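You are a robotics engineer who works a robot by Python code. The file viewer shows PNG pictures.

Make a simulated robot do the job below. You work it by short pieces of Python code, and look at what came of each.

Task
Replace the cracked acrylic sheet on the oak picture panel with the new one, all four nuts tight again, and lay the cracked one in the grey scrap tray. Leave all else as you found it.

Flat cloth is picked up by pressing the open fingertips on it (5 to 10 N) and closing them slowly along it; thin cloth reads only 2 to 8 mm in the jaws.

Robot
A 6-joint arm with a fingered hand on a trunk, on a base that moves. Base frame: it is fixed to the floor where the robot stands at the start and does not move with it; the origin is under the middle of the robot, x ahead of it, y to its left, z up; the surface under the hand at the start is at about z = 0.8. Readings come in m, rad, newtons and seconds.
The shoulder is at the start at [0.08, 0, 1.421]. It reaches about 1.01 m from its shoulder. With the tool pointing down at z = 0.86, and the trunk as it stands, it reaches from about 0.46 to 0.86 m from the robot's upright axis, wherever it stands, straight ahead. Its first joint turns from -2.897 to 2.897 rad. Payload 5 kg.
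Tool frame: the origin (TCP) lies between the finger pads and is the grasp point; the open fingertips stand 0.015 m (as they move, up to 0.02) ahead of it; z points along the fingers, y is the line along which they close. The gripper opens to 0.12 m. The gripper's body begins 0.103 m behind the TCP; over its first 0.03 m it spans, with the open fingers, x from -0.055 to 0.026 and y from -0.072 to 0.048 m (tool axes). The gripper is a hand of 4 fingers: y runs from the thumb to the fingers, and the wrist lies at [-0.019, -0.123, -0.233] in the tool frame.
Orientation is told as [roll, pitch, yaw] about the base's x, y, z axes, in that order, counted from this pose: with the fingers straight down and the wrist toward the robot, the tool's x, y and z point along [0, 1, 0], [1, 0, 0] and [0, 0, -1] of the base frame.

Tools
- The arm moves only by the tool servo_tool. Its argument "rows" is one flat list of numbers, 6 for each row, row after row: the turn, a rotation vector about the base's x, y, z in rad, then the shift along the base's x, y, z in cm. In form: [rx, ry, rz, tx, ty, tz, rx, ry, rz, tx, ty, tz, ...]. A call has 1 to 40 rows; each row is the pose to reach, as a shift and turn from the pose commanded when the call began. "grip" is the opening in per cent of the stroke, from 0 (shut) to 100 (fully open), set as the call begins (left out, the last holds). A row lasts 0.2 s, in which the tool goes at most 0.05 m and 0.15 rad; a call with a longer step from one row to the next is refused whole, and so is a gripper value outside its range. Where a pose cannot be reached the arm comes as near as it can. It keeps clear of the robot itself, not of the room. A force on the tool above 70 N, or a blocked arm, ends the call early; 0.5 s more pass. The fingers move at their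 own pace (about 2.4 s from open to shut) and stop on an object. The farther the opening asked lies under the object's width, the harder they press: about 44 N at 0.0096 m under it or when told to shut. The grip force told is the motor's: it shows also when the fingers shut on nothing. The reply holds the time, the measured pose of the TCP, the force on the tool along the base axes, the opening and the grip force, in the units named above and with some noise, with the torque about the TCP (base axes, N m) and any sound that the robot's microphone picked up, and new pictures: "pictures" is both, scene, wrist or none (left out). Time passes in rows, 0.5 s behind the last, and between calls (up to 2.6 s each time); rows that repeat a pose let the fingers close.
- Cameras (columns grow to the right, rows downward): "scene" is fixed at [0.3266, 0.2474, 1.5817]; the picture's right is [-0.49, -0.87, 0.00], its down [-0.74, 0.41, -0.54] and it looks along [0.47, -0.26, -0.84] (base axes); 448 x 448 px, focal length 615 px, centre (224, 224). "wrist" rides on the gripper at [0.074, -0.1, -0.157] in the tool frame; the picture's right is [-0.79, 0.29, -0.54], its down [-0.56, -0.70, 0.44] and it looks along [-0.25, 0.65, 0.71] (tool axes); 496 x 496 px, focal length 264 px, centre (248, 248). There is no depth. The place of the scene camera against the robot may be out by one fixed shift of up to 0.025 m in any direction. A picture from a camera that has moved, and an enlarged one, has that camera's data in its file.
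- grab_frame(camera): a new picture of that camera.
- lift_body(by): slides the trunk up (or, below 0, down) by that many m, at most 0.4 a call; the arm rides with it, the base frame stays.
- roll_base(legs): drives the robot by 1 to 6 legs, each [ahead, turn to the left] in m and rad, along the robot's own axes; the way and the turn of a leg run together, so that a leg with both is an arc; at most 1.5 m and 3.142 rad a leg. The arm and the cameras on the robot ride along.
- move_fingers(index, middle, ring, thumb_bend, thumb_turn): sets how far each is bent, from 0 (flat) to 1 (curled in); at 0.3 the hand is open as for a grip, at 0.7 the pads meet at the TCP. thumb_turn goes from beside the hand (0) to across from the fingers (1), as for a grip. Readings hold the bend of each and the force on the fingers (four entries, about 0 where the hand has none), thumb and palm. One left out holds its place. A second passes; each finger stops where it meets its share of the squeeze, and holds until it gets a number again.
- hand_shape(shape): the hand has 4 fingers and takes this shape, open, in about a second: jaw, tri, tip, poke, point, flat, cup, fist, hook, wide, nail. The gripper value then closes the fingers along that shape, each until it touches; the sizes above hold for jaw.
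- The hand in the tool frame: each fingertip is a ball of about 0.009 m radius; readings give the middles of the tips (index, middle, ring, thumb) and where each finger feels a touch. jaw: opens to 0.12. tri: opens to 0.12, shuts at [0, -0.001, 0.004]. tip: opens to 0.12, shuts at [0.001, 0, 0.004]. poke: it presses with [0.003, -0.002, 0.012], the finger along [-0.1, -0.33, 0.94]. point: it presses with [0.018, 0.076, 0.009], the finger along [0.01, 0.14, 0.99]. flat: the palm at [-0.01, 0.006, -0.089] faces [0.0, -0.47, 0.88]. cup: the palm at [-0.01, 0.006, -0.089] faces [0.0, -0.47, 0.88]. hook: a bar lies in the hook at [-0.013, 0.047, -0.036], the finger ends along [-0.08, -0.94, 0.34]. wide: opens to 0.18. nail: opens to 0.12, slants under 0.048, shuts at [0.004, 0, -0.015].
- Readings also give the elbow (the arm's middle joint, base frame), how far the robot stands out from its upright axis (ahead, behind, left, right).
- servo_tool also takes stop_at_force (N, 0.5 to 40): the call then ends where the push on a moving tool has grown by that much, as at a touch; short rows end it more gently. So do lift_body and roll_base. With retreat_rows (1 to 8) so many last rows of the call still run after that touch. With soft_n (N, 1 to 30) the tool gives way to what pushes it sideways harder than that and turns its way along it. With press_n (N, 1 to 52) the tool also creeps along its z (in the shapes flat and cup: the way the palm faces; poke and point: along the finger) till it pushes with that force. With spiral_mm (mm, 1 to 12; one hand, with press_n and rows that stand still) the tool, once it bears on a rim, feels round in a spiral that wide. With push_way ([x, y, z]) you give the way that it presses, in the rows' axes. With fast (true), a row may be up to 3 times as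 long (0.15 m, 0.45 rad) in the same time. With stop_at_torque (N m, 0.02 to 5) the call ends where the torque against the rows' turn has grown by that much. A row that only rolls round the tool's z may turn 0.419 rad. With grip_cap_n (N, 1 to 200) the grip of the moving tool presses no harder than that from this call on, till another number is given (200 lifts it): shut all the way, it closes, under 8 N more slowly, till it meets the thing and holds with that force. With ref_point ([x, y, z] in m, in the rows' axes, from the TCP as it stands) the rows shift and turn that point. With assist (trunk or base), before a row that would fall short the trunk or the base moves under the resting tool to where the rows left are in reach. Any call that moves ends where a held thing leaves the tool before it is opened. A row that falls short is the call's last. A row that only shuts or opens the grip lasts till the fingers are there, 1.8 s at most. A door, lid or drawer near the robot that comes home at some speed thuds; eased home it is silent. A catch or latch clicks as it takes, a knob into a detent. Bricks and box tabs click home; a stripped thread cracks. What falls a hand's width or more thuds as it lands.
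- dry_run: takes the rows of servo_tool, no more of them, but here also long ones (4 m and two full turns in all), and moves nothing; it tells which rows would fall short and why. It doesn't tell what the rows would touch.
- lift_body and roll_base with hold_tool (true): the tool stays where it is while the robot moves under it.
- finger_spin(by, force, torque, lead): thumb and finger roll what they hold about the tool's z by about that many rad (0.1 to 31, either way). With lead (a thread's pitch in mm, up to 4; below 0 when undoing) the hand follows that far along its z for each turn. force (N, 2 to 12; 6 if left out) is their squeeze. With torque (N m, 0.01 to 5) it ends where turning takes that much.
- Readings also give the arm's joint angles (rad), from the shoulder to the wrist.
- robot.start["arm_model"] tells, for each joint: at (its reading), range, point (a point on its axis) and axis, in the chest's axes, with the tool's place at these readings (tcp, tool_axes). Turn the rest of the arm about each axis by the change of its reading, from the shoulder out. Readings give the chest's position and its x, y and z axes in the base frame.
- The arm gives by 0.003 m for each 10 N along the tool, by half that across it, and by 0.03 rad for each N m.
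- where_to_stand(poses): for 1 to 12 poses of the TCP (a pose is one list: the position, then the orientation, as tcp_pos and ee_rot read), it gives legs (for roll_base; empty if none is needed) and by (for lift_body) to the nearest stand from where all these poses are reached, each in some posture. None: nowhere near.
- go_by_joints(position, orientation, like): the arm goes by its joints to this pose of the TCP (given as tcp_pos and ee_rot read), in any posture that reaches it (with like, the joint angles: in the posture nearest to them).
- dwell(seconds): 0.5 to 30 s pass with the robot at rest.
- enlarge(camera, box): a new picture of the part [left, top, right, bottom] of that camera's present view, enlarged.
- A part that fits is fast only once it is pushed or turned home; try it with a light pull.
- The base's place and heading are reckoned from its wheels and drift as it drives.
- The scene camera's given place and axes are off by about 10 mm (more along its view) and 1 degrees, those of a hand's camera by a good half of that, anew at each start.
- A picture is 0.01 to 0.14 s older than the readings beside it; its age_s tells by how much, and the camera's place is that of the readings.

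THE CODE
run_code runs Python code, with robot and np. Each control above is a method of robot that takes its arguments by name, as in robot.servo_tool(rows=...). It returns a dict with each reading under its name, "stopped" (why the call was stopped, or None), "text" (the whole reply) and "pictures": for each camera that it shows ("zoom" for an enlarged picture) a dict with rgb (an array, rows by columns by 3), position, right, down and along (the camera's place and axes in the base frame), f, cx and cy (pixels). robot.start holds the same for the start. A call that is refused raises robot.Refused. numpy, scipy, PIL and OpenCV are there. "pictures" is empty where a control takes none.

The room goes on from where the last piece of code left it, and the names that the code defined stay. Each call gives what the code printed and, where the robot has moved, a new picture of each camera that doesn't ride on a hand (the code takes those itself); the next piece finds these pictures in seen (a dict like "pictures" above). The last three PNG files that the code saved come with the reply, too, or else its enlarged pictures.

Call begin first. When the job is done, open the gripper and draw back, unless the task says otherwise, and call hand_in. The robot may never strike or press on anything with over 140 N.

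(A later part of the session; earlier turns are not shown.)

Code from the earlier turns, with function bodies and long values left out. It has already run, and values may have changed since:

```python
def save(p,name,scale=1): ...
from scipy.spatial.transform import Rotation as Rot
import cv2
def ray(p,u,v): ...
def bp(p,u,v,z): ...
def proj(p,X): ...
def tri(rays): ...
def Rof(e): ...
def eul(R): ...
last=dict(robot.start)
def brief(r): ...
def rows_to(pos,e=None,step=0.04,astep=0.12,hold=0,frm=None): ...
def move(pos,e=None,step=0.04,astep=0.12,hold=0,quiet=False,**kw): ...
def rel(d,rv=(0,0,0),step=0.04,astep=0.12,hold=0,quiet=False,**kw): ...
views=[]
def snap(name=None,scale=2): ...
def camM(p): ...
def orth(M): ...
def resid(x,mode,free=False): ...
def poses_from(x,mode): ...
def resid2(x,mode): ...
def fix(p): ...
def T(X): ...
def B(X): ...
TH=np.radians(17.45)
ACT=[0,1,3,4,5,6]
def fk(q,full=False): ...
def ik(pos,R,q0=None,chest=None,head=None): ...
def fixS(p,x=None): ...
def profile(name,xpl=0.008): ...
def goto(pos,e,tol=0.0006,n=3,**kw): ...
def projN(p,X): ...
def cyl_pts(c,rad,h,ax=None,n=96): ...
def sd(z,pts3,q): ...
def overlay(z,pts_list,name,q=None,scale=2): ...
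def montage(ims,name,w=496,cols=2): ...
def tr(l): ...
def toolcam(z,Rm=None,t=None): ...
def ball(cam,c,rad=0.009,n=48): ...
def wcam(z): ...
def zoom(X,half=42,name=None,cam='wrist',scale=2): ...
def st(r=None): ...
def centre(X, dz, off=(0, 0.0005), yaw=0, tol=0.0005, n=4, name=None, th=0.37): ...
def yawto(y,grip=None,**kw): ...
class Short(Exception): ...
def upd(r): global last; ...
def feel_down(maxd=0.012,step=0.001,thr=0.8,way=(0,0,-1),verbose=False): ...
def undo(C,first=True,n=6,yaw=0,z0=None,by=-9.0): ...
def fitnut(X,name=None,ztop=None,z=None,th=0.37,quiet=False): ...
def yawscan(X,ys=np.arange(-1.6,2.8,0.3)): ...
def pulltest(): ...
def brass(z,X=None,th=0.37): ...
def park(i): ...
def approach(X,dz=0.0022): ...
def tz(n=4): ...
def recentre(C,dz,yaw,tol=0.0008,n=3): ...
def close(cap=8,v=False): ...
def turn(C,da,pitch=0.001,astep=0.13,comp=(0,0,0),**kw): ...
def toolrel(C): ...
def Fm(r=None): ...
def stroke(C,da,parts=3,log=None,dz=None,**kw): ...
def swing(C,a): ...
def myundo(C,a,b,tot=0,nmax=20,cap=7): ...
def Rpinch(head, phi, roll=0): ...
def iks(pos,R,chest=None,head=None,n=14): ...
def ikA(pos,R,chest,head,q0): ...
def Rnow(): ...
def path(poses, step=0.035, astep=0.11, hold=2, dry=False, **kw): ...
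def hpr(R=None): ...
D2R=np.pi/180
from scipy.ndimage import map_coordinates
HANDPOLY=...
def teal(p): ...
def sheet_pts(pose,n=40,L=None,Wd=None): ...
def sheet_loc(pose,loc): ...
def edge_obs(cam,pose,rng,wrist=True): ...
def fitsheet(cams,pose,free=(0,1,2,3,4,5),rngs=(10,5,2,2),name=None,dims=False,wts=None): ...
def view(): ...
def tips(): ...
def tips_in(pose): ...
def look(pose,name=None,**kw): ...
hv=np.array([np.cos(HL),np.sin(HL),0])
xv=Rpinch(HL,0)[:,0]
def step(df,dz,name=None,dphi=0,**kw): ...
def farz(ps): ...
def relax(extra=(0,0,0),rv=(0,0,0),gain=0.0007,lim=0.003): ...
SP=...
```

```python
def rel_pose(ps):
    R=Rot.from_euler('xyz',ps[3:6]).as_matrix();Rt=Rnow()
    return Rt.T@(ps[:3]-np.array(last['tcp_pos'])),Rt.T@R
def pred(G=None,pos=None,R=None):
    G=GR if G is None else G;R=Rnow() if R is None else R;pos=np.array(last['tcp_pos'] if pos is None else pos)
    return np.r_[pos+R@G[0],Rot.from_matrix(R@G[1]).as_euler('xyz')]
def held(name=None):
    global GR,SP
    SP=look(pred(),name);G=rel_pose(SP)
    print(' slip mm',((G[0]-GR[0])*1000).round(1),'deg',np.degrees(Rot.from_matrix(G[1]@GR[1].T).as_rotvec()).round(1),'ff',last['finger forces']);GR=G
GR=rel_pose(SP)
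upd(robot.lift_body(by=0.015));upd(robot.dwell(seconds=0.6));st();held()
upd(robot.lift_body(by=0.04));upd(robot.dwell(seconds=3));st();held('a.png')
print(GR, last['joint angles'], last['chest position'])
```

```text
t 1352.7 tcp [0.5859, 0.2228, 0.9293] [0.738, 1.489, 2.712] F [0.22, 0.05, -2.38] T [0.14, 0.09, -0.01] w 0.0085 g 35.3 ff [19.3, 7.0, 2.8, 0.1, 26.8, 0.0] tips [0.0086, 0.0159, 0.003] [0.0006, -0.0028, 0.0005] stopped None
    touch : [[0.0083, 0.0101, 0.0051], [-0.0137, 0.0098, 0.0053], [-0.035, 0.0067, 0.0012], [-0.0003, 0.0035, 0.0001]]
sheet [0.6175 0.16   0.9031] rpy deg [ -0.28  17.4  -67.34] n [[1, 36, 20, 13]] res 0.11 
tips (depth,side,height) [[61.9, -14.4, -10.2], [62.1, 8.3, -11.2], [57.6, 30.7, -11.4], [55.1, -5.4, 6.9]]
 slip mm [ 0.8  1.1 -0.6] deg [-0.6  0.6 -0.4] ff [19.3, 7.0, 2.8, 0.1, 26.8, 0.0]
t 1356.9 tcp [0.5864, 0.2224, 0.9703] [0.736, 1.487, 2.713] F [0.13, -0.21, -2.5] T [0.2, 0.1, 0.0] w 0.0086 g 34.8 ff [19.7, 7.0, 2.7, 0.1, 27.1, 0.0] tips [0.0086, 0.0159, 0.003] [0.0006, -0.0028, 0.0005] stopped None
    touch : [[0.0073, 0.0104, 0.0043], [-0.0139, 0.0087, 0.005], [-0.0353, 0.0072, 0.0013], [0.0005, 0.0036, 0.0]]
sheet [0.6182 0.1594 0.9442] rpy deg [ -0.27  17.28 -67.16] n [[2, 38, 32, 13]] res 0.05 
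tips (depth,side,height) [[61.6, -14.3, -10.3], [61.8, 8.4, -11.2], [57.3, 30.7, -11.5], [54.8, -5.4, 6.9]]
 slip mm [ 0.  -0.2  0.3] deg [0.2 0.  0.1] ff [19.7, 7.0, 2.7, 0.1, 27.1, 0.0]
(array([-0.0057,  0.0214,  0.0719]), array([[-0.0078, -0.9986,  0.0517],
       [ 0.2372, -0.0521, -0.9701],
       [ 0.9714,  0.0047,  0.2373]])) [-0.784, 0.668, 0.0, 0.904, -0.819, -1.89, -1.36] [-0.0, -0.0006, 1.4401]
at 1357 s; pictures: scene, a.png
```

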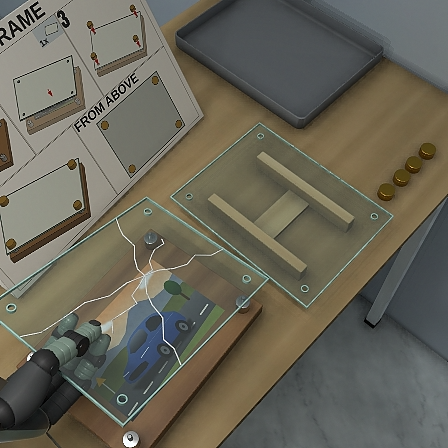

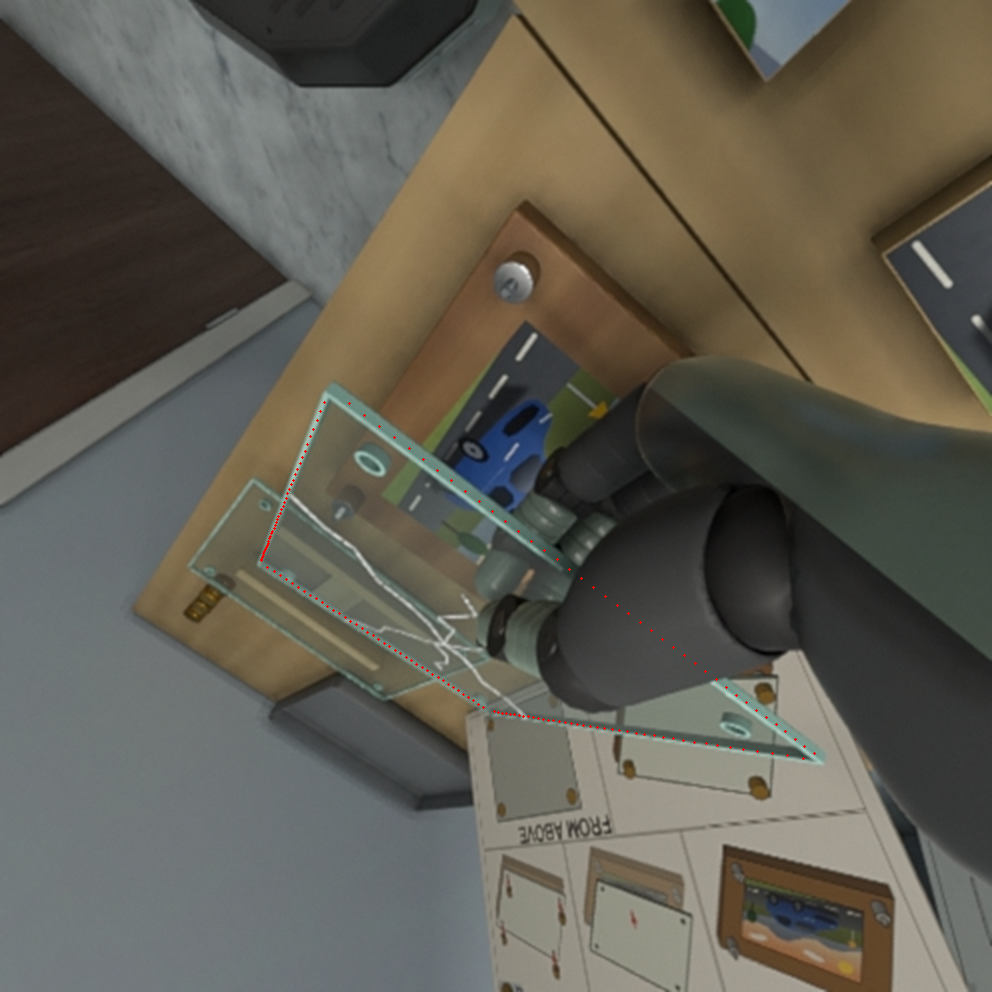

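```python
def chestT():
    return np.array(last['chest position']),np.array(last['chest axes']).T
def fkw(q,chest=None,C=None):
    c0,C0=chestT();chest=c0 if chest is None else np.array(chest);C=C0 if C is None else C
    p,R,pts=fk(q,True);return chest+C@p,C@R,pts@C.T+chest
def sheet_corners(pos,R,G=None):
    ps=pred(G,pos,R);return sheet_loc(ps,[[.13,.1,0],[.13,-.1,0],[-.13,.1,0],[-.13,-.1,0]])
def board_gap(X):
    # signed distance in front of the instruction board (table frame), big if beside or above it
    t=T(X);ub=0.810+(0.048-t[1])*0.132+(t[2]-0.80)*0.62
    if t[2]>1.09 or t[1]>0.10 or t[1]<-0.40: return 1
    return (ub-t[0])*0.85
def report(qs,chest=None,C=None,n=6):
    for a,b in zip(qs[:-1],qs[1:]):
        for s_ in np.linspace(0,1,n)[1:]:
            q=np.array(a)+(np.array(b)-np.array(a))*s_;p,R,pts=fkw(q,chest,C);c=sheet_corners(p,R);t=T(c)
            print(q[ACT].round(2),'tcpT',T(p).round(3),hpr(R),'zmin %.3f'%c[:,2].min(),'u %.2f..%.2f v %.2f..%.2f'%(t[:,0].min(),t[:,0].max(),t[:,1].min(),t[:,1].max()),'board %.3f'%min(board_gap(x) for x in c),'elbowT',T(pts[3]).round(2))
def jmove(qs,step=0.025,astep=0.08,**kw):
    for a,b in zip(qs[:-1],qs[1:]):
        a=np.array(a,float);b=np.array(b,float)
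        ss=np.linspace(0,1,200);PR=[fkw(a+(b-a)*s_)[:2] for s_ in ss]
        c=np.cumsum([0]+[max(np.linalg.norm(y[0]-x[0])/step,np.linalg.norm(Rot.from_matrix(y[1]@x[1].T).as_rotvec())/astep) for x,y in zip(PR[:-1],PR[1:])])
        n=int(np.ceil(c[-1]))+2;u=np.linspace(0,1,n+1);u=0.75*u+0.25*(0.5-0.5*np.cos(np.pi*u))
        sv=np.interp(u*c[-1],c,ss)
        for k in range(0,n,30):
            seg=[fkw(a+(b-a)*s_)[:2] for s_ in sv[k:k+31]];p0,Ra=seg[0];rows=[]
            for p_,R_ in seg[1:]: rows+=list(Rot.from_matrix(R_@Ra.T).as_rotvec())+list((p_-p0)*100)
            rows=[float(x) for x in rows];d=robot.dry_run(rows=rows)
            if not d['text'].startswith('every row'): print(d['text'][:400]);raise Short('dry')
            r=upd(robot.servo_tool(rows=rows+rows[-6:]*2,**kw))
            print('q',r['joint angles'],'tcp',r['tcp_pos'],hpr(),'F',Fm(),r['stopped'])
            assert r['stopped'] is None
CH=[0,0,1.555];C0=np.eye(3)
q0=np.array(last['joint angles'])
q1=np.array([-0.35,0.90,0,1.08,-0.4,-1.85,-1.3])
q2=np.array([0.08,0.92,0,1.08,0,-1.83,-1.0])
q3=np.array([0.08,0.92,0,1.08,0,-1.83,1.5])
report([q0,q1,q2,q3],CH,C0)
```

```text
[-0.7   0.71  0.94 -0.74 -1.88 -1.35] tcpT [0.651 0.011 1.102] [-71.4   9.8   0.2] zmin 1.011 u 0.55..0.76 v -0.18..0.06 board 0.183 elbowT [0.35 0.09 1.27]
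[-0.61  0.76  0.97 -0.65 -1.87 -1.34] tcpT [ 0.676 -0.017  1.121] [-75.2  16.    3.8] zmin 1.005 u 0.58..0.78 v -0.20..0.04 board 0.176 elbowT [0.37 0.07 1.29]
[-0.52  0.81  1.01 -0.57 -1.87 -1.32] tcpT [ 0.701 -0.049  1.144] [-78.2  22.1   7.6] zmin 1.005 u 0.60..0.81 v -0.23..0.01 board 0.170 elbowT [0.39 0.05 1.3 ]
[-0.44  0.85  1.04 -0.48 -1.86 -1.31] tcpT [ 0.723 -0.083  1.17 ] [-80.4  28.   11.9] zmin 1.011 u 0.63..0.83 v -0.26..-0.01 board 0.167 elbowT [0.41 0.02 1.32]
[-0.35  0.9   1.08 -0.4  -1.85 -1.3 ] tcpT [ 0.743 -0.121  1.2  ] [-81.6  33.6  16.7] zmin 1.023 u 0.65..0.84 v -0.29..-0.05 board 0.167 elbowT [ 0.42 -0.01  1.33]
[-0.26  0.9   1.08 -0.32 -1.85 -1.24] tcpT [ 0.737 -0.159  1.194] [-87.4  38.4  17.5] zmin 1.006 u 0.64..0.83 v -0.33..-0.08 board 0.179 elbowT [ 0.42 -0.04  1.33]
[-0.18  0.91  1.08 -0.24 -1.84 -1.18] tcpT [ 0.729 -0.196  1.188] [-93.5  43.2  17.9] zmin 0.992 u 0.63..0.82 v -0.36..-0.11 board 0.193 elbowT [ 0.42 -0.07  1.34]
[-0.09  0.91  1.08 -0.16 -1.84 -1.12] tcpT [ 0.72  -0.232  1.185] [-99.9  48.   17.8] zmin 0.982 u 0.62..0.81 v -0.40..-0.14 board 0.208 elbowT [ 0.41 -0.1   1.34]
[-0.01  0.92  1.08 -0.08 -1.83 -1.06] tcpT [ 0.709 -0.267  1.183] [-106.9   52.7   17. ] zmin 0.976 u 0.62..0.79 v -0.42..-0.17 board 0.291 elbowT [ 0.41 -0.13  1.34]
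[ 0.08  0.92  1.08  0.   -1.83 -1.  ] tcpT [ 0.695 -0.301  1.183] [-114.7   57.4   15.3] zmin 0.973 u 0.61..0.76 v -0.45..-0.20 board 0.295 elbowT [ 0.4  -0.15  1.34]
[ 0.08  0.92  1.08  0.   -1.83 -0.5 ] tcpT [ 0.697 -0.279  1.181] [-147.8   61.2    9.7] zmin 0.973 u 0.65..0.72 v -0.41..-0.18 board 0.260 elbowT [ 0.4  -0.15  1.34]
[ 0.08  0.92  1.08  0.   -1.83  0.  ] tcpT [ 0.709 -0.259  1.182] [175.4  62.7  -0. ] zmin 0.980 u 0.62..0.76 v -0.36..-0.16 board 0.205 elbowT [ 0.4  -0.15  1.34]
[ 0.08  0.92  1.08  0.   -1.83  0.5 ] tcpT [ 0.729 -0.248  1.185] [138.6  61.2  -9.7] zmin 0.979 u 0.63..0.81 v -0.33..-0.14 board 0.143 elbowT [ 0.4  -0.15  1.34]
[ 0.08  0.92  1.08  0.   -1.83  1.  ] tcpT [ 0.752 -0.248  1.188] [105.5  57.4 -15.3] zmin 0.981 u 0.65..0.86 v -0.28..-0.17 board 0.090 elbowT [ 0.4  -0.15  1.34]
[ 0.08  0.92  1.08  0.   -1.83  1.5 ] tcpT [ 0.772 -0.259  1.192] [ 76.6  52.6 -16.1] zmin 0.989 u 0.66..0.91 v -0.31..-0.16 board 0.059 elbowT [ 0.4  -0.15  1.34]
at 1357 s; pictures: none, as the robot has not moved
```

```python
WR=np.array([-0.019,-0.123,-0.233])
def qw(wristT,headT,phi,qinit,chest=CH,head=0,roll=0):
    R=Rpinch(TH+headT*D2R,phi*D2R,roll*D2R);pos=B(wristT)-R@WR
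    q,e=ik(pos,R,qinit,chest,head)
    if e>1e-3: print('IK err',e)
    return q
q1=qw([0.60,0.10,1.28],-87,25,q0,roll=-2)
q2=qw([0.61,-0.18,1.345],-100,53,q1)
q3=q2.copy();q3[6]=1.65
report([q0,q1,q2,q3],CH,C0,n=5)
```

```text
IK err 0.011057902844731722
[-0.72  0.61  1.05 -0.74 -1.91 -1.42] tcpT [0.618 0.01  1.078] [-68.7   9.1  -3.6] zmin 0.993 u 0.52..0.73 v -0.18..0.07 board 0.191 elbowT [0.32 0.08 1.24]
[-0.66  0.55  1.19 -0.67 -1.93 -1.48] tcpT [ 0.609 -0.015  1.072] [-69.8  14.6  -3.6] zmin 0.970 u 0.51..0.72 v -0.20..0.04 board 0.192 elbowT [0.31 0.06 1.23]
[-0.6   0.49  1.34 -0.6  -1.96 -1.55] tcpT [ 0.598 -0.039  1.07 ] [-70.1  19.9  -3.1] zmin 0.953 u 0.50..0.71 v -0.21..0.01 board 0.195 elbowT [0.29 0.04 1.21]
[-0.54  0.43  1.48 -0.52 -1.98 -1.61] tcpT [ 0.585 -0.06   1.071] [-69.5  25.   -2. ] zmin 0.938 u 0.49..0.70 v -0.22..-0.01 board 0.199 elbowT [0.28 0.02 1.2 ]
[-0.41  0.45  1.5  -0.39 -1.99 -1.63] tcpT [ 0.59  -0.1    1.067] [-73.6  32.1  -2. ] zmin 0.916 u 0.49..0.70 v -0.24..-0.06 board 0.195 elbowT [ 0.29 -0.    1.21]
[-0.28  0.47  1.51 -0.27 -1.99 -1.64] tcpT [ 0.592 -0.139  1.067] [-76.9  39.1  -1.3] zmin 0.899 u 0.49..0.70 v -0.27..-0.09 board 0.194 elbowT [ 0.29 -0.03  1.21]
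[-0.15  0.49  1.52 -0.14 -2.   -1.66] tcpT [ 0.592 -0.179  1.071] [-79.3  45.9   0.3] zmin 0.889 u 0.49..0.70 v -0.30..-0.13 board 0.195 elbowT [ 0.3  -0.06  1.21]
[-0.02  0.51  1.54 -0.01 -2.01 -1.68] tcpT [ 0.588 -0.219  1.078] [-80.2  52.3   3.3] zmin 0.883 u 0.49..0.69 v -0.32..-0.17 board 0.199 elbowT [ 0.3  -0.09  1.22]
[-0.02  0.51  1.54 -0.01 -2.01 -0.84] tcpT [ 0.569 -0.187  1.077] [-127.9   54.     3.2] zmin 0.880 u 0.46..0.64 v -0.32..-0.09 board 0.301 elbowT [ 0.3  -0.09  1.22]
[-0.02  0.51  1.54 -0.01 -2.01 -0.01] tcpT [ 0.58  -0.151  1.077] [-177.4   55.1    0.8] zmin 0.881 u 0.48..0.63 v -0.26..-0.05 board 0.282 elbowT [ 0.3  -0.09  1.22]
[-0.02  0.51  1.54 -0.01 -2.01  0.82] tcpT [ 0.613 -0.135  1.078] [132.5  54.7  -2.1] zmin 0.885 u 0.49..0.71 v -0.20..-0.03 board 0.173 elbowT [ 0.3  -0.09  1.22]
[-0.02  0.51  1.54 -0.01 -2.01  1.65] tcpT [ 0.648 -0.149  1.079] [83.8 53.2 -3.6] zmin 0.888 u 0.54..0.77 v -0.21..-0.04 board 0.102 elbowT [ 0.3  -0.09  1.22]
at 1357 s; pictures: none, as the robot has not moved
```

```python
q1=qw([0.62,0.10,1.27],-87,25,q0,roll=-2)
q2=qw([0.665,-0.22,1.335],-100,50,q1,roll=3)
q3=q2.copy();q3[6]=1.65
report([q0,q1,q2,q3],CH,C0,n=5)
```

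```text
[-0.72  0.62  1.02 -0.74 -1.9  -1.42] tcpT [0.622 0.01  1.076] [-68.5   9.1  -3.6] zmin 0.991 u 0.52..0.74 v -0.18..0.07 board 0.186 elbowT [0.32 0.08 1.25]
[-0.66  0.57  1.14 -0.67 -1.91 -1.47] tcpT [ 0.618 -0.015  1.068] [-69.6  14.6  -3.6] zmin 0.966 u 0.52..0.73 v -0.20..0.04 board 0.182 elbowT [0.31 0.06 1.23]
[-0.59  0.52  1.26 -0.59 -1.92 -1.53] tcpT [ 0.612 -0.039  1.063] [-70.   19.9  -3.1] zmin 0.946 u 0.52..0.72 v -0.21..0.01 board 0.178 elbowT [0.3  0.04 1.22]
[-0.53  0.48  1.38 -0.51 -1.92 -1.59] tcpT [ 0.605 -0.06   1.061] [-69.5  25.   -2. ] zmin 0.928 u 0.51..0.72 v -0.22..-0.01 board 0.176 elbowT [0.29 0.03 1.21]
[-0.39  0.53  1.34 -0.4  -1.91 -1.61] tcpT [ 0.622 -0.108  1.059] [-73.7  31.4  -2.1] zmin 0.910 u 0.52..0.73 v -0.25..-0.06 board 0.166 elbowT [ 0.31 -0.    1.22]
[-0.26  0.58  1.3  -0.28 -1.89 -1.64] tcpT [ 0.635 -0.16   1.061] [-77.5  37.7  -1.5] zmin 0.897 u 0.53..0.74 v -0.30..-0.11 board 0.161 elbowT [ 0.33 -0.04  1.24]
[-0.12  0.63  1.26 -0.17 -1.87 -1.67] tcpT [ 0.642 -0.214  1.067] [-80.5  44.    0.1] zmin 0.888 u 0.54..0.75 v -0.34..-0.16 board 0.160 elbowT [ 0.34 -0.07  1.25]
[ 0.02  0.68  1.21 -0.05 -1.86 -1.69] tcpT [ 0.643 -0.272  1.077] [-82.5  50.    3. ] zmin 0.885 u 0.54..0.75 v -0.39..-0.22 board 0.165 elbowT [ 0.35 -0.11  1.26]
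[ 0.02  0.68  1.21 -0.05 -1.86 -0.86] tcpT [ 0.625 -0.239  1.075] [-128.2   52.3    5.7] zmin 0.878 u 0.52..0.69 v -0.38..-0.14 board 0.268 elbowT [ 0.35 -0.11  1.26]
[ 0.02  0.68  1.21 -0.05 -1.86 -0.02] tcpT [ 0.637 -0.204  1.073] [-176.7   55.1    4.8] zmin 0.873 u 0.53..0.69 v -0.31..-0.10 board 0.233 elbowT [ 0.35 -0.11  1.26]
[ 0.02  0.68  1.21 -0.05 -1.86  0.81] tcpT [ 0.672 -0.189  1.073] [131.8  56.5   0.4] zmin 0.876 u 0.55..0.77 v -0.25..-0.10 board 0.123 elbowT [ 0.35 -0.11  1.26]
[ 0.02  0.68  1.21 -0.05 -1.86  1.65] tcpT [ 0.706 -0.204  1.074] [80.1 55.4 -4.4] zmin 0.880 u 0.60..0.82 v -0.27..-0.10 board 0.057 elbowT [ 0.35 -0.11  1.26]
at 1357 s; pictures: none, as the robot has not moved
```

```python
q1=qw([0.63,0.10,1.28],-87,25,q0,roll=-2)
q2=qw([0.665,-0.22,1.352],-100,50,q1,roll=3)
q3=q2.copy();q3[6]=1.2
q4=qw([0.54,-0.34,1.27],48,30,q3+[0,0,0,0,0.3,0,0.3])
q5=qw([0.46,-0.45,1.18],5,10,q4+[0,0,0,0,0,0,0.3])
report([q2,q3,q4,q5],CH,C0,n=5)
upd(robot.lift_body(by=1.555-last['chest position'][2]));st()
jmove([last['joint angles'],q1]);held()
jmove([last['joint angles'],q2]);held('a.png')
```

```text
[ 0.02  0.69  1.24 -0.05 -1.9  -0.97] tcpT [ 0.626 -0.244  1.092] [-122.    51.9    5.5] zmin 0.895 u 0.52..0.70 v -0.39..-0.15 board 0.265 elbowT [ 0.35 -0.12  1.27]
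[ 0.02  0.69  1.24 -0.05 -1.9  -0.25] tcpT [ 0.631 -0.212  1.09 ] [-163.4   54.4    5.5] zmin 0.891 u 0.54..0.67 v -0.32..-0.12 board 0.270 elbowT [ 0.35 -0.12  1.27]
[ 0.02  0.69  1.24 -0.05 -1.9   0.48] tcpT [ 0.656 -0.191  1.09 ] [152.7  56.2   2.4] zmin 0.891 u 0.53..0.75 v -0.27..-0.09 board 0.175 elbowT [ 0.35 -0.12  1.27]
[ 0.02  0.69  1.24 -0.05 -1.9   1.2 ] tcpT [ 0.689 -0.192  1.09 ] [107.6  56.3  -2.1] zmin 0.896 u 0.58..0.78 v -0.22..-0.12 board 0.092 elbowT [ 0.35 -0.12  1.27]
[ 0.09  0.64  1.28  0.06 -1.87  1.35] tcpT [ 0.681 -0.207  1.074] [94.5 50.1 -5.4] zmin 0.885 u 0.57..0.80 v -0.25..-0.10 board 0.081 elbowT [ 0.33 -0.13  1.25]
[ 0.16  0.59  1.31  0.18 -1.84  1.5 ] tcpT [ 0.671 -0.22   1.062] [83.7 43.4 -5.7] zmin 0.883 u 0.56..0.81 v -0.29..-0.08 board 0.075 elbowT [ 0.31 -0.14  1.24]
[ 0.22  0.54  1.34  0.29 -1.81  1.65] tcpT [ 0.66  -0.234  1.053] [74.2 36.6 -3.7] zmin 0.891 u 0.55..0.81 v -0.32..-0.07 board 0.074 elbowT [ 0.28 -0.15  1.22]
[ 0.29  0.48  1.37  0.41 -1.78  1.81] tcpT [ 0.648 -0.248  1.047] [65.5 30.   0. ] zmin 0.898 u 0.54..0.81 v -0.35..-0.07 board 0.078 elbowT [ 0.26 -0.15  1.21]
[ 0.35  0.49  1.29  0.46 -1.62  1.87] tcpT [ 0.665 -0.292  1.038] [54.8 25.1 -1.8] zmin 0.905 u 0.57..0.85 v -0.40..-0.11 board 0.060 elbowT [ 0.25 -0.16  1.21]
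[ 0.41  0.5   1.21  0.52 -1.46  1.94] tcpT [ 0.675 -0.341  1.031] [44.2 19.9 -2.3] zmin 0.913 u 0.59..0.87 v -0.45..-0.17 board 0.055 elbowT [ 0.25 -0.17  1.22]
[ 0.47  0.5   1.14  0.58 -1.3   2.01] tcpT [ 0.677 -0.394  1.025] [33.5 14.8 -1.7] zmin 0.921 u 0.60..0.87 v -0.50..-0.24 board 0.090 elbowT [ 0.24 -0.19  1.22]
[ 0.53  0.51  1.06  0.64 -1.15  2.07] tcpT [ 0.669 -0.451  1.018] [22.4 10.  -0. ] zmin 0.927 u 0.61..0.86 v -0.55..-0.33 board 0.084 elbowT [ 0.23 -0.2   1.22]
t 1358.8 tcp [0.5855, 0.2229, 1.0859] [0.74, 1.488, 2.716] F [0.8, -0.3, -2.4] T [0.15, 0.04, -0.02] w 0.0086 g 35.0 ff [19.6, 7.1, 2.7, 0.0, 27.0, 0.1] tips [0.0086, 0.0159, 0.003] [0.0006, -0.0028, 0.0005] stopped None
    touch : [[0.0079, 0.0098, 0.0052], [-0.0137, 0.0095, 0.0057], [-0.0353, 0.0073, 0.0008], [0.0005, 0.004, -0.0005]]
q [-0.527, 0.508, 0.0, 1.356, -0.518, -1.932, -1.59] tcp [0.6055, 0.1267, 1.0709] [-69.7  24.7  -2. ] F [-0.14  0.02 -2.43] None
sheet [0.6299 0.0747 1.0212] rpy deg [  1.05  37.59 -69.78] n [[2, 38, 33, 18]] res 0.04 
tips (depth,side,height) [[60.8, -14.2, -9.8], [60.9, 8.4, -10.8], [56.4, 30.8, -11.0], [54.2, -5.3, 7.4]]
 slip mm [ 0.1 -0.3  0.8] deg [0.8 0.  0.1] ff [19.4, 6.9, 2.7, 0.0, 26.7, 0.1]
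q [0.016, 0.698, 0.0, 1.236, -0.054, -1.895, -1.695] tcp [0.6971, -0.0678, 1.0954] [-82.6  49.8   2.9] F [ 0.   -0.19 -2.16] None
sheet [ 0.7079 -0.1005  1.0386] rpy deg [  6.58  60.01 -81.9 ] n [[0, 16, 31, 15]] res 0.07 
tips (depth,side,height) [[69.6, -15.5, -14.9], [69.5, 7.1, -16.0], [64.9, 29.5, -16.0], [63.8, -6.6, 2.6]]
 slip mm [ -0.4 -10.   -7.5] deg [ 2.7  0.6 -0. ] ff [18.3, 6.4, 2.6, 0.1, 26.0, 0.0]
at 1364 s; pictures: scene, a.png
```

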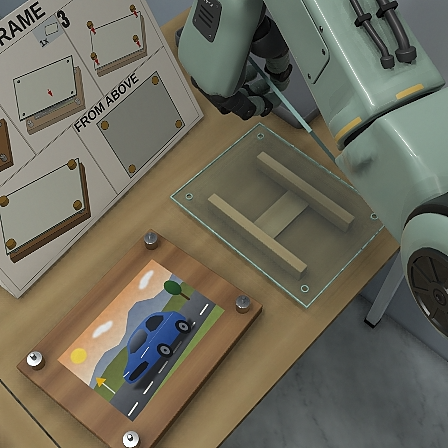

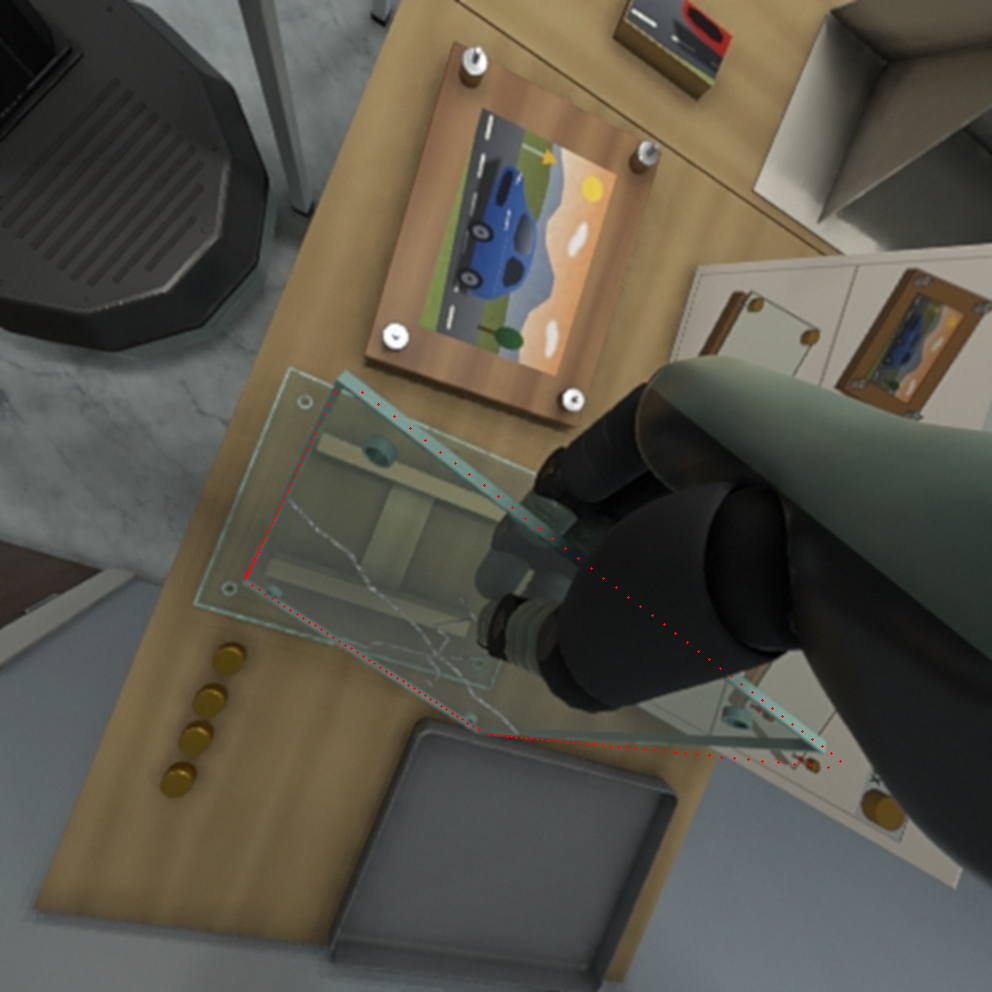

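```python
def edge_obs(cam,pose,rng,wrist=True):
    X,Tn=sheet_pts(pose);u=projN(cam,X);t=projN(cam,X+Tn*0.001)-u;t/=np.linalg.norm(t,axis=1,keepdims=True);nrm=np.c_[-t[:,1],t[:,0]]
    A=teal(cam);N=A.shape[0];out=[]
    dep=(X-cam['position'])@cam['along']
    for i in range(len(u)):
        if dep[i]<0.03 or u[i].min()<4 or u[i].max()>N-4: continue
        if wrist and cam['f']<300 and cv2.pointPolygonTest(HANDPOLY.astype(np.float32),(float(u[i,0]),float(u[i,1])),True)>-2: continue
        wpx=cam['f']*0.0042/dep[i];k=int(4*max(3.5,wpx*0.6+2))
        s=np.arange(-rng*4-k,rng*4+k+1)*0.25
        prof=np.mean([map_coordinates(A,[u[i,1]-0.5+s*nrm[i,1]+m*t[i,1],u[i,0]-0.5+s*nrm[i,0]+m*t[i,0]],order=1,mode='nearest') for m in (-1,0,1)],0)
        rid=prof[k:-k]-np.maximum(prof[:-2*k],prof[2*k:]);j=int(np.argmax(rid-0.4*abs(s[k:-k])))
        if rid[j]<6 or prof[j+k]<0: continue
        seg=prof[j:j+2*k+1];w=np.clip(seg-(prof[j+k]-0.65*rid[j]),0,0.35*rid[j]);c=(w*s[j:j+2*k+1]).sum()/w.sum()
        out.append((i,u[i]+c*nrm[i],nrm[i]))
    return out
GR=(np.array([-0.0057,0.019,0.0725]),Rot.from_rotvec([0.03,0,0]).as_matrix()@orth(np.array([[-0.0078,-0.9986,0.0517],[0.2372,-0.0521,-0.9701],[0.9714,0.0047,0.2373]])))
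held()
jmove([last['joint angles'],q3]);held()
jmove([last['joint angles'],q4]);jmove([last['joint angles'],q5]);held('a.png')
```

```text
sheet [ 0.7075 -0.1018  1.0278] rpy deg [  6.82  59.02 -81.71] n [[6, 23, 35, 17]] res 0.1 
tips (depth,side,height) [[59.5, -14.3, -9.4], [59.5, 8.4, -10.5], [54.9, 30.7, -10.5], [54.0, -5.3, 8.2]]
 slip mm [ 0.5 -1.9  1.7] deg [2.8 0.5 0.2] ff [18.3, 6.4, 2.6, 0.1, 26.0, 0.0]
q [0.014, 0.689, 0.0, 1.251, -0.056, -1.899, 0.613] tcp [0.6877, 0.0175, 1.0882] [144.5  56.6   1.9] F [ 0.03 -0.01 -2.09] None
q [0.014, 0.695, 0.0, 1.239, -0.058, -1.899, 1.199] tcp [0.7158, 0.0227, 1.0904] [108.2  56.6  -1.5] F [ 0.35  0.22 -2.09] None
sheet [0.7031 0.0508 1.0222] rpy deg [ -0.34  62.64 105.65] n [[20, 40, 36, 15]] res 0.09 
tips (depth,side,height) [[60.2, -14.7, -9.7], [60.2, 8.6, -11.0], [56.5, 29.6, -11.9], [55.7, -5.4, 6.4]]
 slip mm [ 1.5 -5.2 -0.4] deg [3.1 1.  0. ] ff [18.6, 5.7, 3.0, 0.0, 26.3, 0.0]
q [0.291, 0.48, 0.0, 1.374, 0.405, -1.777, 1.812] tcp [0.693, -0.0417, 1.0456] [65.5 30.1  0.2] F [-0.36  0.35 -2.63] None
q [0.538, 0.51, 0.0, 1.056, 0.646, -1.147, 2.068] tcp [0.7722, -0.2309, 1.0186] [22.6  9.8  0.1] F [-0.02  0.03 -2.46] None
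sheet [ 0.8354 -0.2014  0.9859] rpy deg [ 2.45 22.15 21.25] n [[8, 40, 14, 16]] res 0.11 
tips (depth,side,height) [[58.4, -13.6, -9.1], [59.6, 8.7, -10.5], [55.6, 30.5, -10.3], [54.9, -5.6, 6.6]]
 slip mm [0.7 8.4 0.4] deg [-6.2  0.2 -0.6] ff [19.9, 6.6, 2.9, 0.1, 27.3, 0.1]
at 1379 s; pictures: scene, a.png
```

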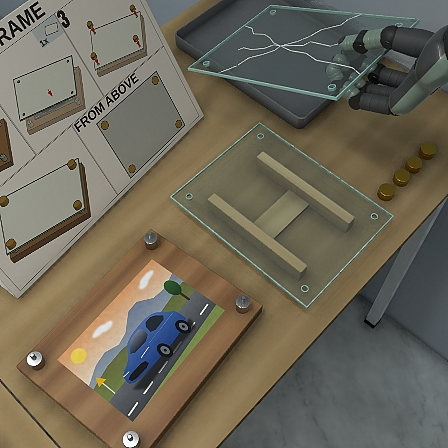

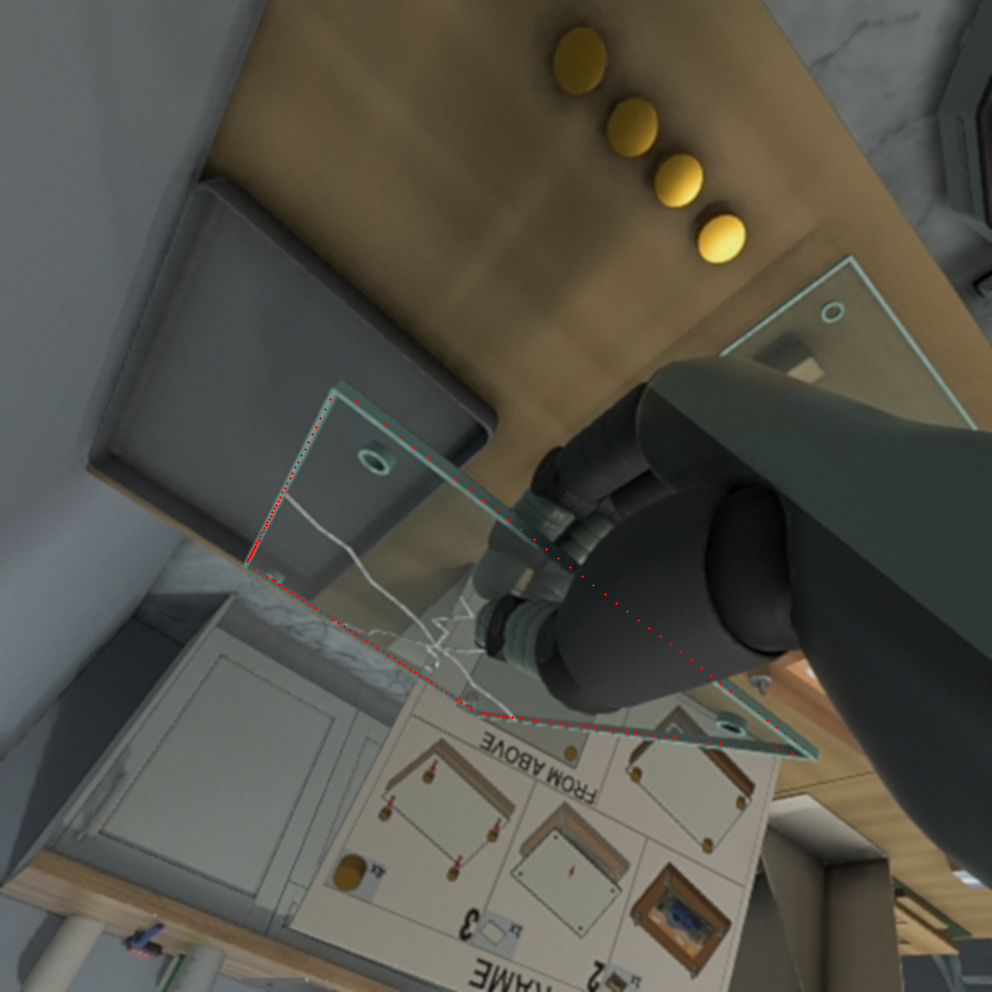

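```python
b4=seen['scene']
r=upd(robot.roll_base(legs=[[0,-52.5*D2R]],hold_tool=True));st();print(r['robot x, y, heading'],r['joint angles'])
r=upd(robot.roll_base(legs=[[0.18,0]],hold_tool=True));st();print(r['robot x, y, heading'],r['joint angles'],r['chest position'])
print({k:v for k,v in r['pictures']['scene'].items() if k!='rgb'})
upd(robot.dwell(seconds=0.6));held('a.png')
```

```text
t 1387.1 tcp [0.7732, -0.2279, 1.0174] [0.012, 1.396, -2.738] F [-0.6, 0.3, -1.3] T [-0.08, 0.14, 0.0] w 0.0082 g 34.5 ff [20.6, 5.2, 4.3, 0.0, 27.7, 0.0] tips [0.0087, 0.0145, 0.002] [0.001, -0.0034, 0.0012] stopped stopped in leg 1: the robot was blocked (the scanner: something stands in the base's way); the commanded pose is now the measured one
    touch : [[0.0097, 0.0104, 0.005], [-0.0131, 0.008, 0.0047], [-0.0357, 0.0063, 0.001], [0.0012, 0.0043, 0.0001]]
    stops so far : 1
    stopped in leg 1 : the robot was blocked (the scanner: something stands in the base's way); the commanded pose is now the measured one
[-0.0047, -0.0001, -0.572] [-0.117, 0.48, 0.0, 1.108, 0.6, -1.115, 2.157]
t 1388.8 tcp [0.7732, -0.2279, 1.0174] [0.011, 1.394, -2.736] F [-0.3, 0.8, -2.5] T [-0.08, 0.19, 0.01] w 0.0081 g 35.5 ff [20.2, 5.8, 3.5, 0.0, 27.6, 0.0] tips [0.0087, 0.0145, 0.002] [0.001, -0.0034, 0.0012] stopped stopped in leg 1: the robot was blocked (the scanner: something stands in the base's way); the commanded pose is now the measured one
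    touch : [[0.0099, 0.0097, 0.0046], [-0.0133, 0.0079, 0.005], [-0.0341, 0.0056, 0.0011], [0.0014, 0.0041, 0.0002]]
    stops so far : 2
    stopped in leg 1 : the robot was blocked (the scanner: something stands in the base's way); the commanded pose is now the measured one
[-0.0047, -0.0001, -0.572] [-0.117, 0.48, 0.0, 1.108, 0.6, -1.115, 2.157] [0.0012, -0.0014, 1.554]
{'position': array([0.3268, 0.2473, 1.5817]), 'right': array([-0.4853, -0.8744,  0.    ]), 'down': array([-0.7378,  0.4095, -0.5366]), 'along': array([ 0.4692, -0.2604, -0.8438]), 'f': 615.4, 'cx': 224.0, 'cy': 224.0, 'age_s': 0.104}
sheet [ 0.836  -0.1985  0.9838] rpy deg [ 3.15 23.02 21.68] n [[8, 40, 31, 18]] res 0.13 
tips (depth,side,height) [[58.5, -13.4, -9.0], [61.3, 9.2, -10.1], [55.5, 30.3, -9.5], [53.6, -4.7, 7.7]]
 slip mm [-0.2  0.6 -0.2] deg [-0.6 -0.2  0.9] ff [20.2, 5.7, 3.6, 0.0, 27.5, 0.0]
at 1389 s; pictures: scene, a.png
```

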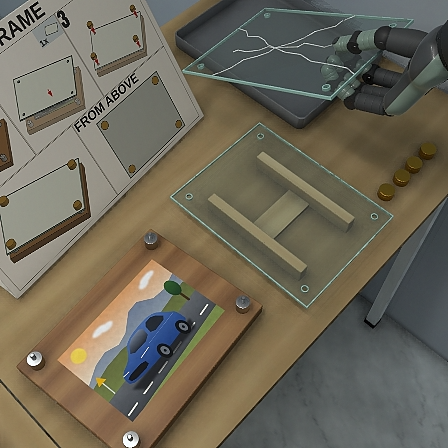

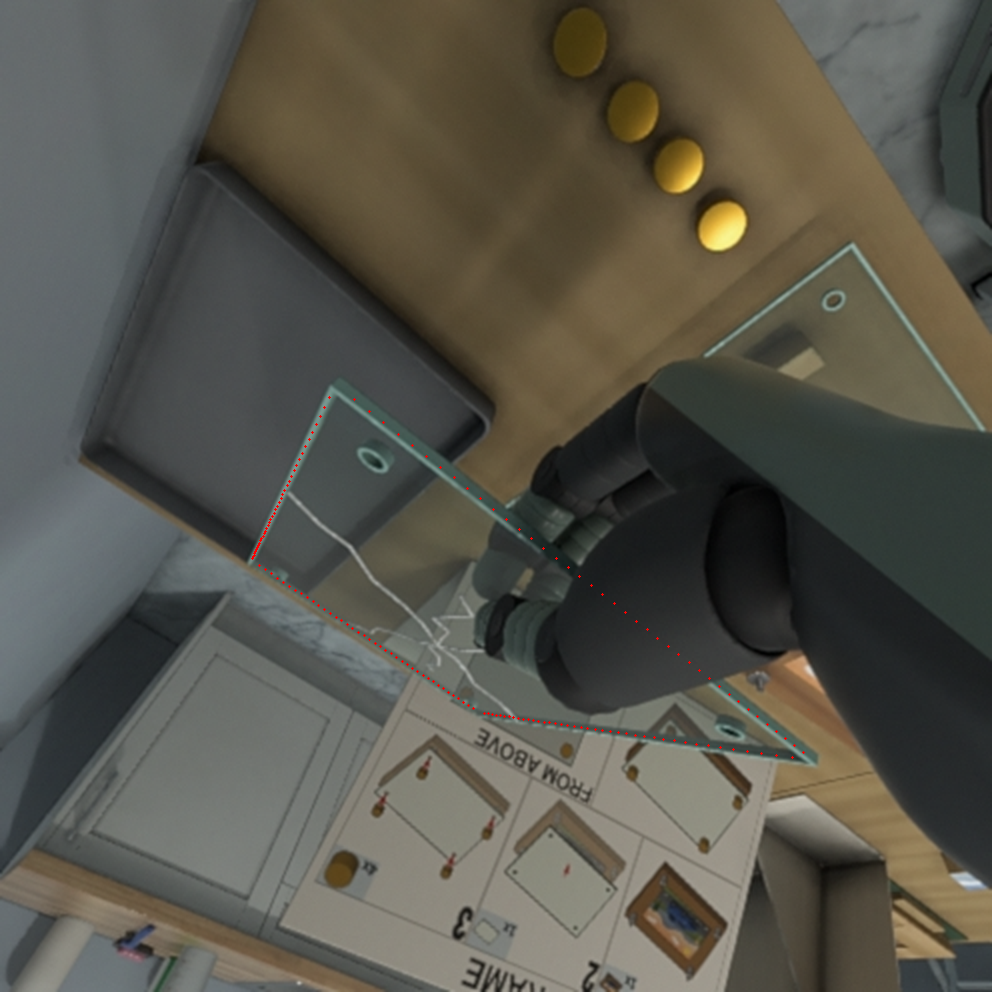

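```python
print(last['text'])
cq=wcam(dict(tcp=[0.6971,-0.0678,1.0954],e=eul(Rpinch(-82.6*D2R,49.8*D2R,2.9*D2R)),f=263.9,cx=248,cy=248))
for n,(u,v) in dict(leg1=(303,212),leg2=(380,20)).items():
    X=bp(cq,u/2,v/2,0.0);print(n,X,T(X),np.linalg.norm(X[:2]))
for z in (0.05,0.15,0.25):
    print(z,[bp(cq,u/2,v/2,z)[:2].round(3).tolist() for u,v in [(0,332),(110,352),(200,328),(255,270),(268,190),(235,105),(160,20)]])
c=wcam(views[16]);print('nb table edge',[T(bp(c,u/2,v/2,0.802))[:2] for u,v in [(0,97),(272,327)]])
for tgt in ([0.80,-0.574,0.88],[0.76,-0.574,0.87]):
  for phi in (0,10,25,45):
    out=[]
    for cz in (1.3,1.2,1.1,1.0):
        q,e=ik(B(tgt),Rpinch(TH,phi*D2R),None,[0,0,cz],-0.572);out.append((q[[1,3,5]].round(2).tolist(),float(round(e,3))))
    print(tgt,phi,out)
```

```text
t: 1389.4
tcp_pos: [0.7732, -0.2279, 1.0174]
ee_rot: [0.011, 1.394, -2.736]
ft_force: [0.6, -0.8, -2.2]
mean force: [-0.12, -0.14, -2.39]
wrist_torque: [-0.09, 0.15, 0.01]
width: 0.0081
grip_force: 34.9
shape: jaw
bend: [0.67, 0.67, 0.69, 0.74, 1.0]
finger forces: [20.2, 5.7, 3.6, 0.0, 27.5, 0.0]
fingertips: [[0.0087, 0.0145, 0.002], [-0.0139, 0.0149, 0.0051], [-0.035, 0.0118, 0.0002], [0.001, -0.0034, 0.0012]]
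touch: [[0.0102, 0.0098, 0.0049], [-0.0129, 0.009, 0.0045], [-0.0343, 0.0062, 0.0014], [0.0009, 0.0036, 0.0001]]
joint angles: [-0.117, 0.48, 0.0, 1.108, 0.6, -1.115, 2.157]
elbow: [0.266, -0.1429, 1.2141]
trunk travel left (down, up): [-0.835, 0.005]
robot x, y, heading: [-0.0047, -0.0001, -0.572]
stands out: [0.797, 0.296, 0.338, 0.338]
chest position: [0.0012, -0.0014, 1.554]
chest axes: [[0.8423, -0.539, -0.0004], [0.539, 0.8423, -0.0001], [0.0004, -0.0001, 1.0]]
stops so far: 2
leg1 [0.2322 0.2438 0.    ] [0.2946 0.163  0.    ] 0.336687637463747
leg2 [0.0986 0.667  0.    ] [0.2941 0.6067 0.    ] 0.6742136843871015
0.05 [[0.004, -0.33], [0.158, -0.237], [0.247, -0.089], [0.252, 0.075], [0.173, 0.217], [0.034, 0.298], [-0.145, 0.317]]
0.15 [[0.053, -0.307], [0.195, -0.222], [0.277, -0.086], [0.281, 0.065], [0.209, 0.195], [0.08, 0.27], [-0.083, 0.287]]
0.25 [[0.102, -0.284], [0.232, -0.206], [0.306, -0.083], [0.31, 0.055], [0.244, 0.174], [0.127, 0.241], [-0.022, 0.258]]
nb table edge [array([0.3514, 0.1352]), array([0.4776, 0.1345])]
[0.8, -0.574, 0.88] 0 [([1.08, 0.21, -0.7], 0.018), ([1.05, 0.55, -0.98], 0.0), ([1.08, 0.79, -1.18], 0.0), ([1.19, 0.84, -1.32], 0.0)]
[0.8, -0.574, 0.88] 10 [([1.13, 0.21, -0.78], 0.02), ([1.19, 0.36, -1.03], 0.0), ([1.2, 0.63, -1.27], 0.0), ([1.33, 0.65, -1.4], 0.0)]
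[0.8, -0.574, 0.88] 25 [([1.18, 0.21, -0.92], 0.035), ([1.32, 0.21, -1.1], 0.018), ([1.46, 0.21, -1.25], 0.012), ([1.58, 0.21, -1.36], 0.015)]
[0.8, -0.574, 0.88] 45 [([1.23, 0.21, -1.1], 0.067), ([1.36, 0.21, -1.26], 0.055), ([1.49, 0.21, -1.39], 0.052), ([1.62, 0.21, -1.49], 0.057)]
[0.76, -0.574, 0.87] 0 [([1.04, 0.23, -0.79], 0.0), ([0.9, 0.82, -1.1], 0.0), ([0.96, 1.0, -1.28], 0.0), ([1.08, 1.05, -1.43], 0.0)]
[0.76, -0.574, 0.87] 10 [([1.11, 0.21, -0.86], 0.001), ([0.99, 0.76, -1.22], 0.0), ([1.06, 0.91, -1.41], 0.0), ([1.19, 0.93, -1.54], 0.0)]
[0.76, -0.574, 0.87] 25 [([1.18, 0.21, -0.99], 0.014), ([1.23, 0.38, -1.26], 0.0), ([1.28, 0.57, -1.48], 0.0), ([1.45, 0.51, -1.58], 0.0)]
[0.76, -0.574, 0.87] 45 [([1.23, 0.21, -1.16], 0.047), ([1.36, 0.21, -1.33], 0.035), ([1.49, 0.21, -1.47], 0.031), ([1.62, 0.21, -1.57], 0.036)]
at 1389 s; pictures: none, as the robot has not moved
```

```python
def roll(legs,**kw):
    r=upd(robot.roll_base(legs=legs,**kw));print('base',r['robot x, y, heading'],'q',r['joint angles'],'tcpT',T(r['tcp_pos']),hpr(),'F',r['ft_force'],r['stopped'])
    assert r['stopped'] is None
    return r
roll([[-0.10,0]])
roll([[0,-60*D2R-last['robot x, y, heading'][2]]],hold_tool=True)
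roll([[0.15,0]],hold_tool=True)
upd(robot.dwell(seconds=0.6));held('a.png')
```

```text
base [-0.0836, 0.0536, -0.573] q [-0.117, 0.48, 0.0, 1.108, 0.6, -1.115, 2.157] tcpT [ 0.6035 -0.372   1.0203] [22.5 10.1 -0.2] F [0.3, -0.2, -2.5] None
base [-0.0853, 0.0546, -1.053] q [-0.651, 0.525, 0.0, 1.033, 0.586, -1.056, 2.189] tcpT [ 0.5994 -0.3813  1.0179] [22.2 10.  -0.2] F [-0.5, -1.1, -2.1] None
base [-0.0081, -0.0759, -1.054] q [-0.846, 0.215, 0.0, 1.51, 0.438, -1.107, 2.475] tcpT [ 0.5996 -0.3824  1.0186] [22.  10.  -0.2] F [0.5, 0.5, -3.2] None
sheet [ 0.7487 -0.1535  0.9838] rpy deg [ 5.74 23.57 22.44] n [[10, 40, 33, 18]] res 0.13 
tips (depth,side,height) [[59.9, -12.6, -9.0], [58.8, 5.7, -10.3], [56.1, 29.2, -10.8], [52.9, -4.3, 6.9]]
 slip mm [-3.2  1.3  0.2] deg [-0.7 -0.8  2.4] ff [20.2, 5.5, 2.6, 0.0, 26.1, 0.0]
at 1400 s; pictures: scene, a.png
```

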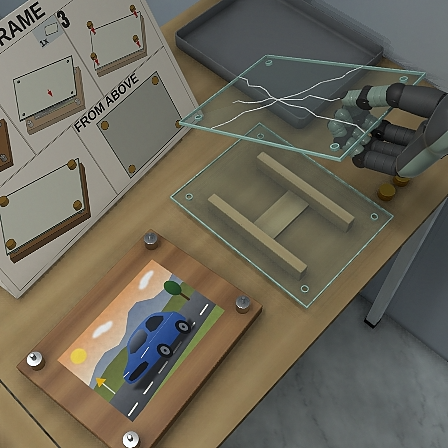

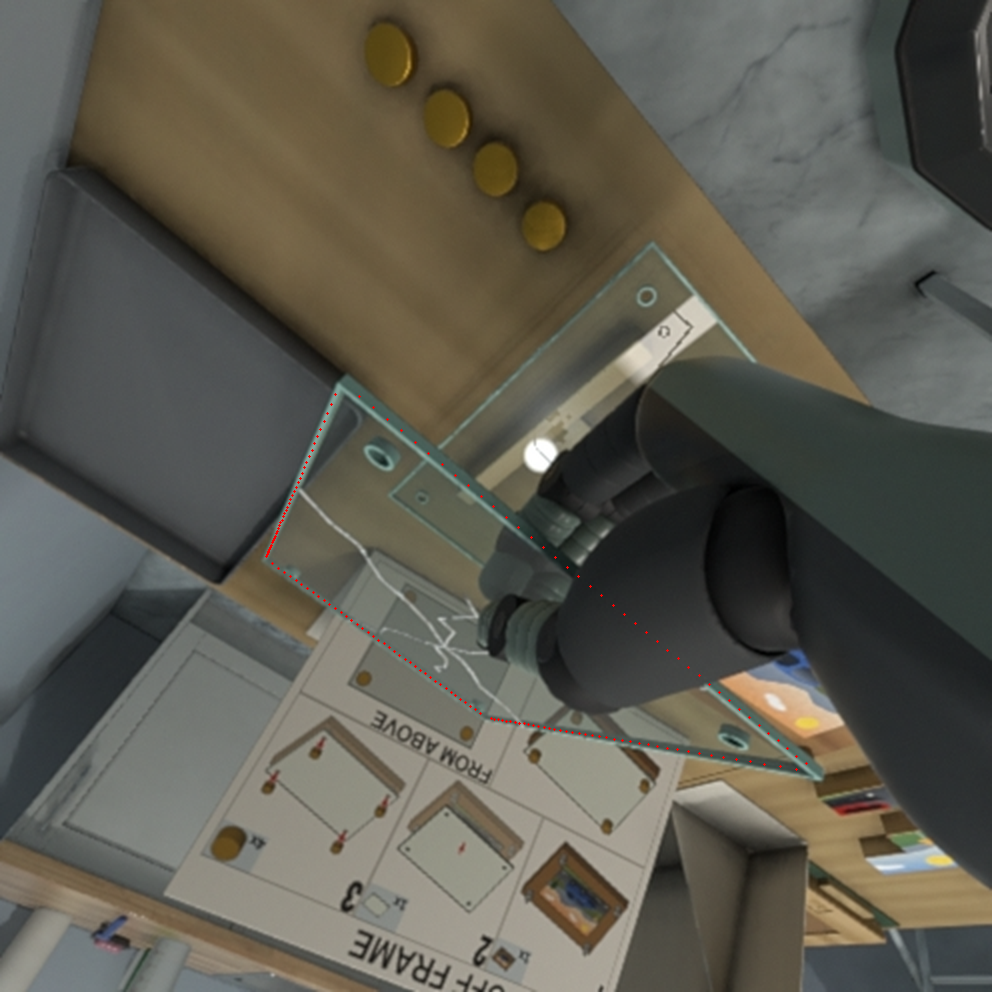

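```python
roll([[0.14,0]])
roll([[0,35*D2R]],hold_tool=True)
upd(robot.dwell(seconds=0.6));held();st()
p=view();save(p,'a.png',2);pT=p
print(last['chest position'],T(last['chest position']))
```

```text
base [0.0608, -0.2032, -1.053] q [-0.846, 0.215, 0.0, 1.51, 0.438, -1.107, 2.475] tcpT [ 0.6287 -0.5196  1.0199] [22.1 10.1 -0.3] F [-0.2, 0.2, -2.4] None
base [0.0576, -0.2042, -0.435] q [-0.141, 0.157, 0.0, 1.585, 0.49, -1.164, 2.386] tcpT [ 0.6311 -0.5209  1.0186] [22.5  9.9 -0.4] F [-0.2, -0.3, -2.2] None
sheet [ 0.82   -0.2775  0.9842] rpy deg [ 4.09 23.81 22.14] n [[9, 40, 28, 17]] res 0.09 
tips (depth,side,height) [[60.8, -12.6, -10.0], [61.2, 8.7, -10.9], [54.3, 30.4, -10.9], [53.6, -5.2, 6.5]]
 slip mm [ 1.5 -0.2 -0.6] deg [-0.3  0.5 -1.3] ff [20.0, 6.0, 2.8, 0.0, 26.6, 0.0]
t 1408.4 tcp [0.7583, -0.3081, 1.0187] [0.038, 1.397, -2.71] F [-0.28, -0.1, -2.72] T [-0.06, 0.17, 0.01] w 0.0077 g 35.2 ff [20.0, 6.0, 2.8, 0.0, 26.6, 0.0] tips [0.0067, 0.0161, 0.0038] [0.0006, -0.0021, 0.0009] stopped None
    touch : [[0.0076, 0.0096, 0.0044], [-0.0128, 0.0088, 0.0047], [-0.0341, 0.0047, 0.001], [-0.0002, 0.0043, 0.0004]]
    stops so far : 2
[0.0612, -0.204, 1.5552] [-0.0028 -0.213   1.5552]
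at 1408 s; pictures: scene, a.png
```

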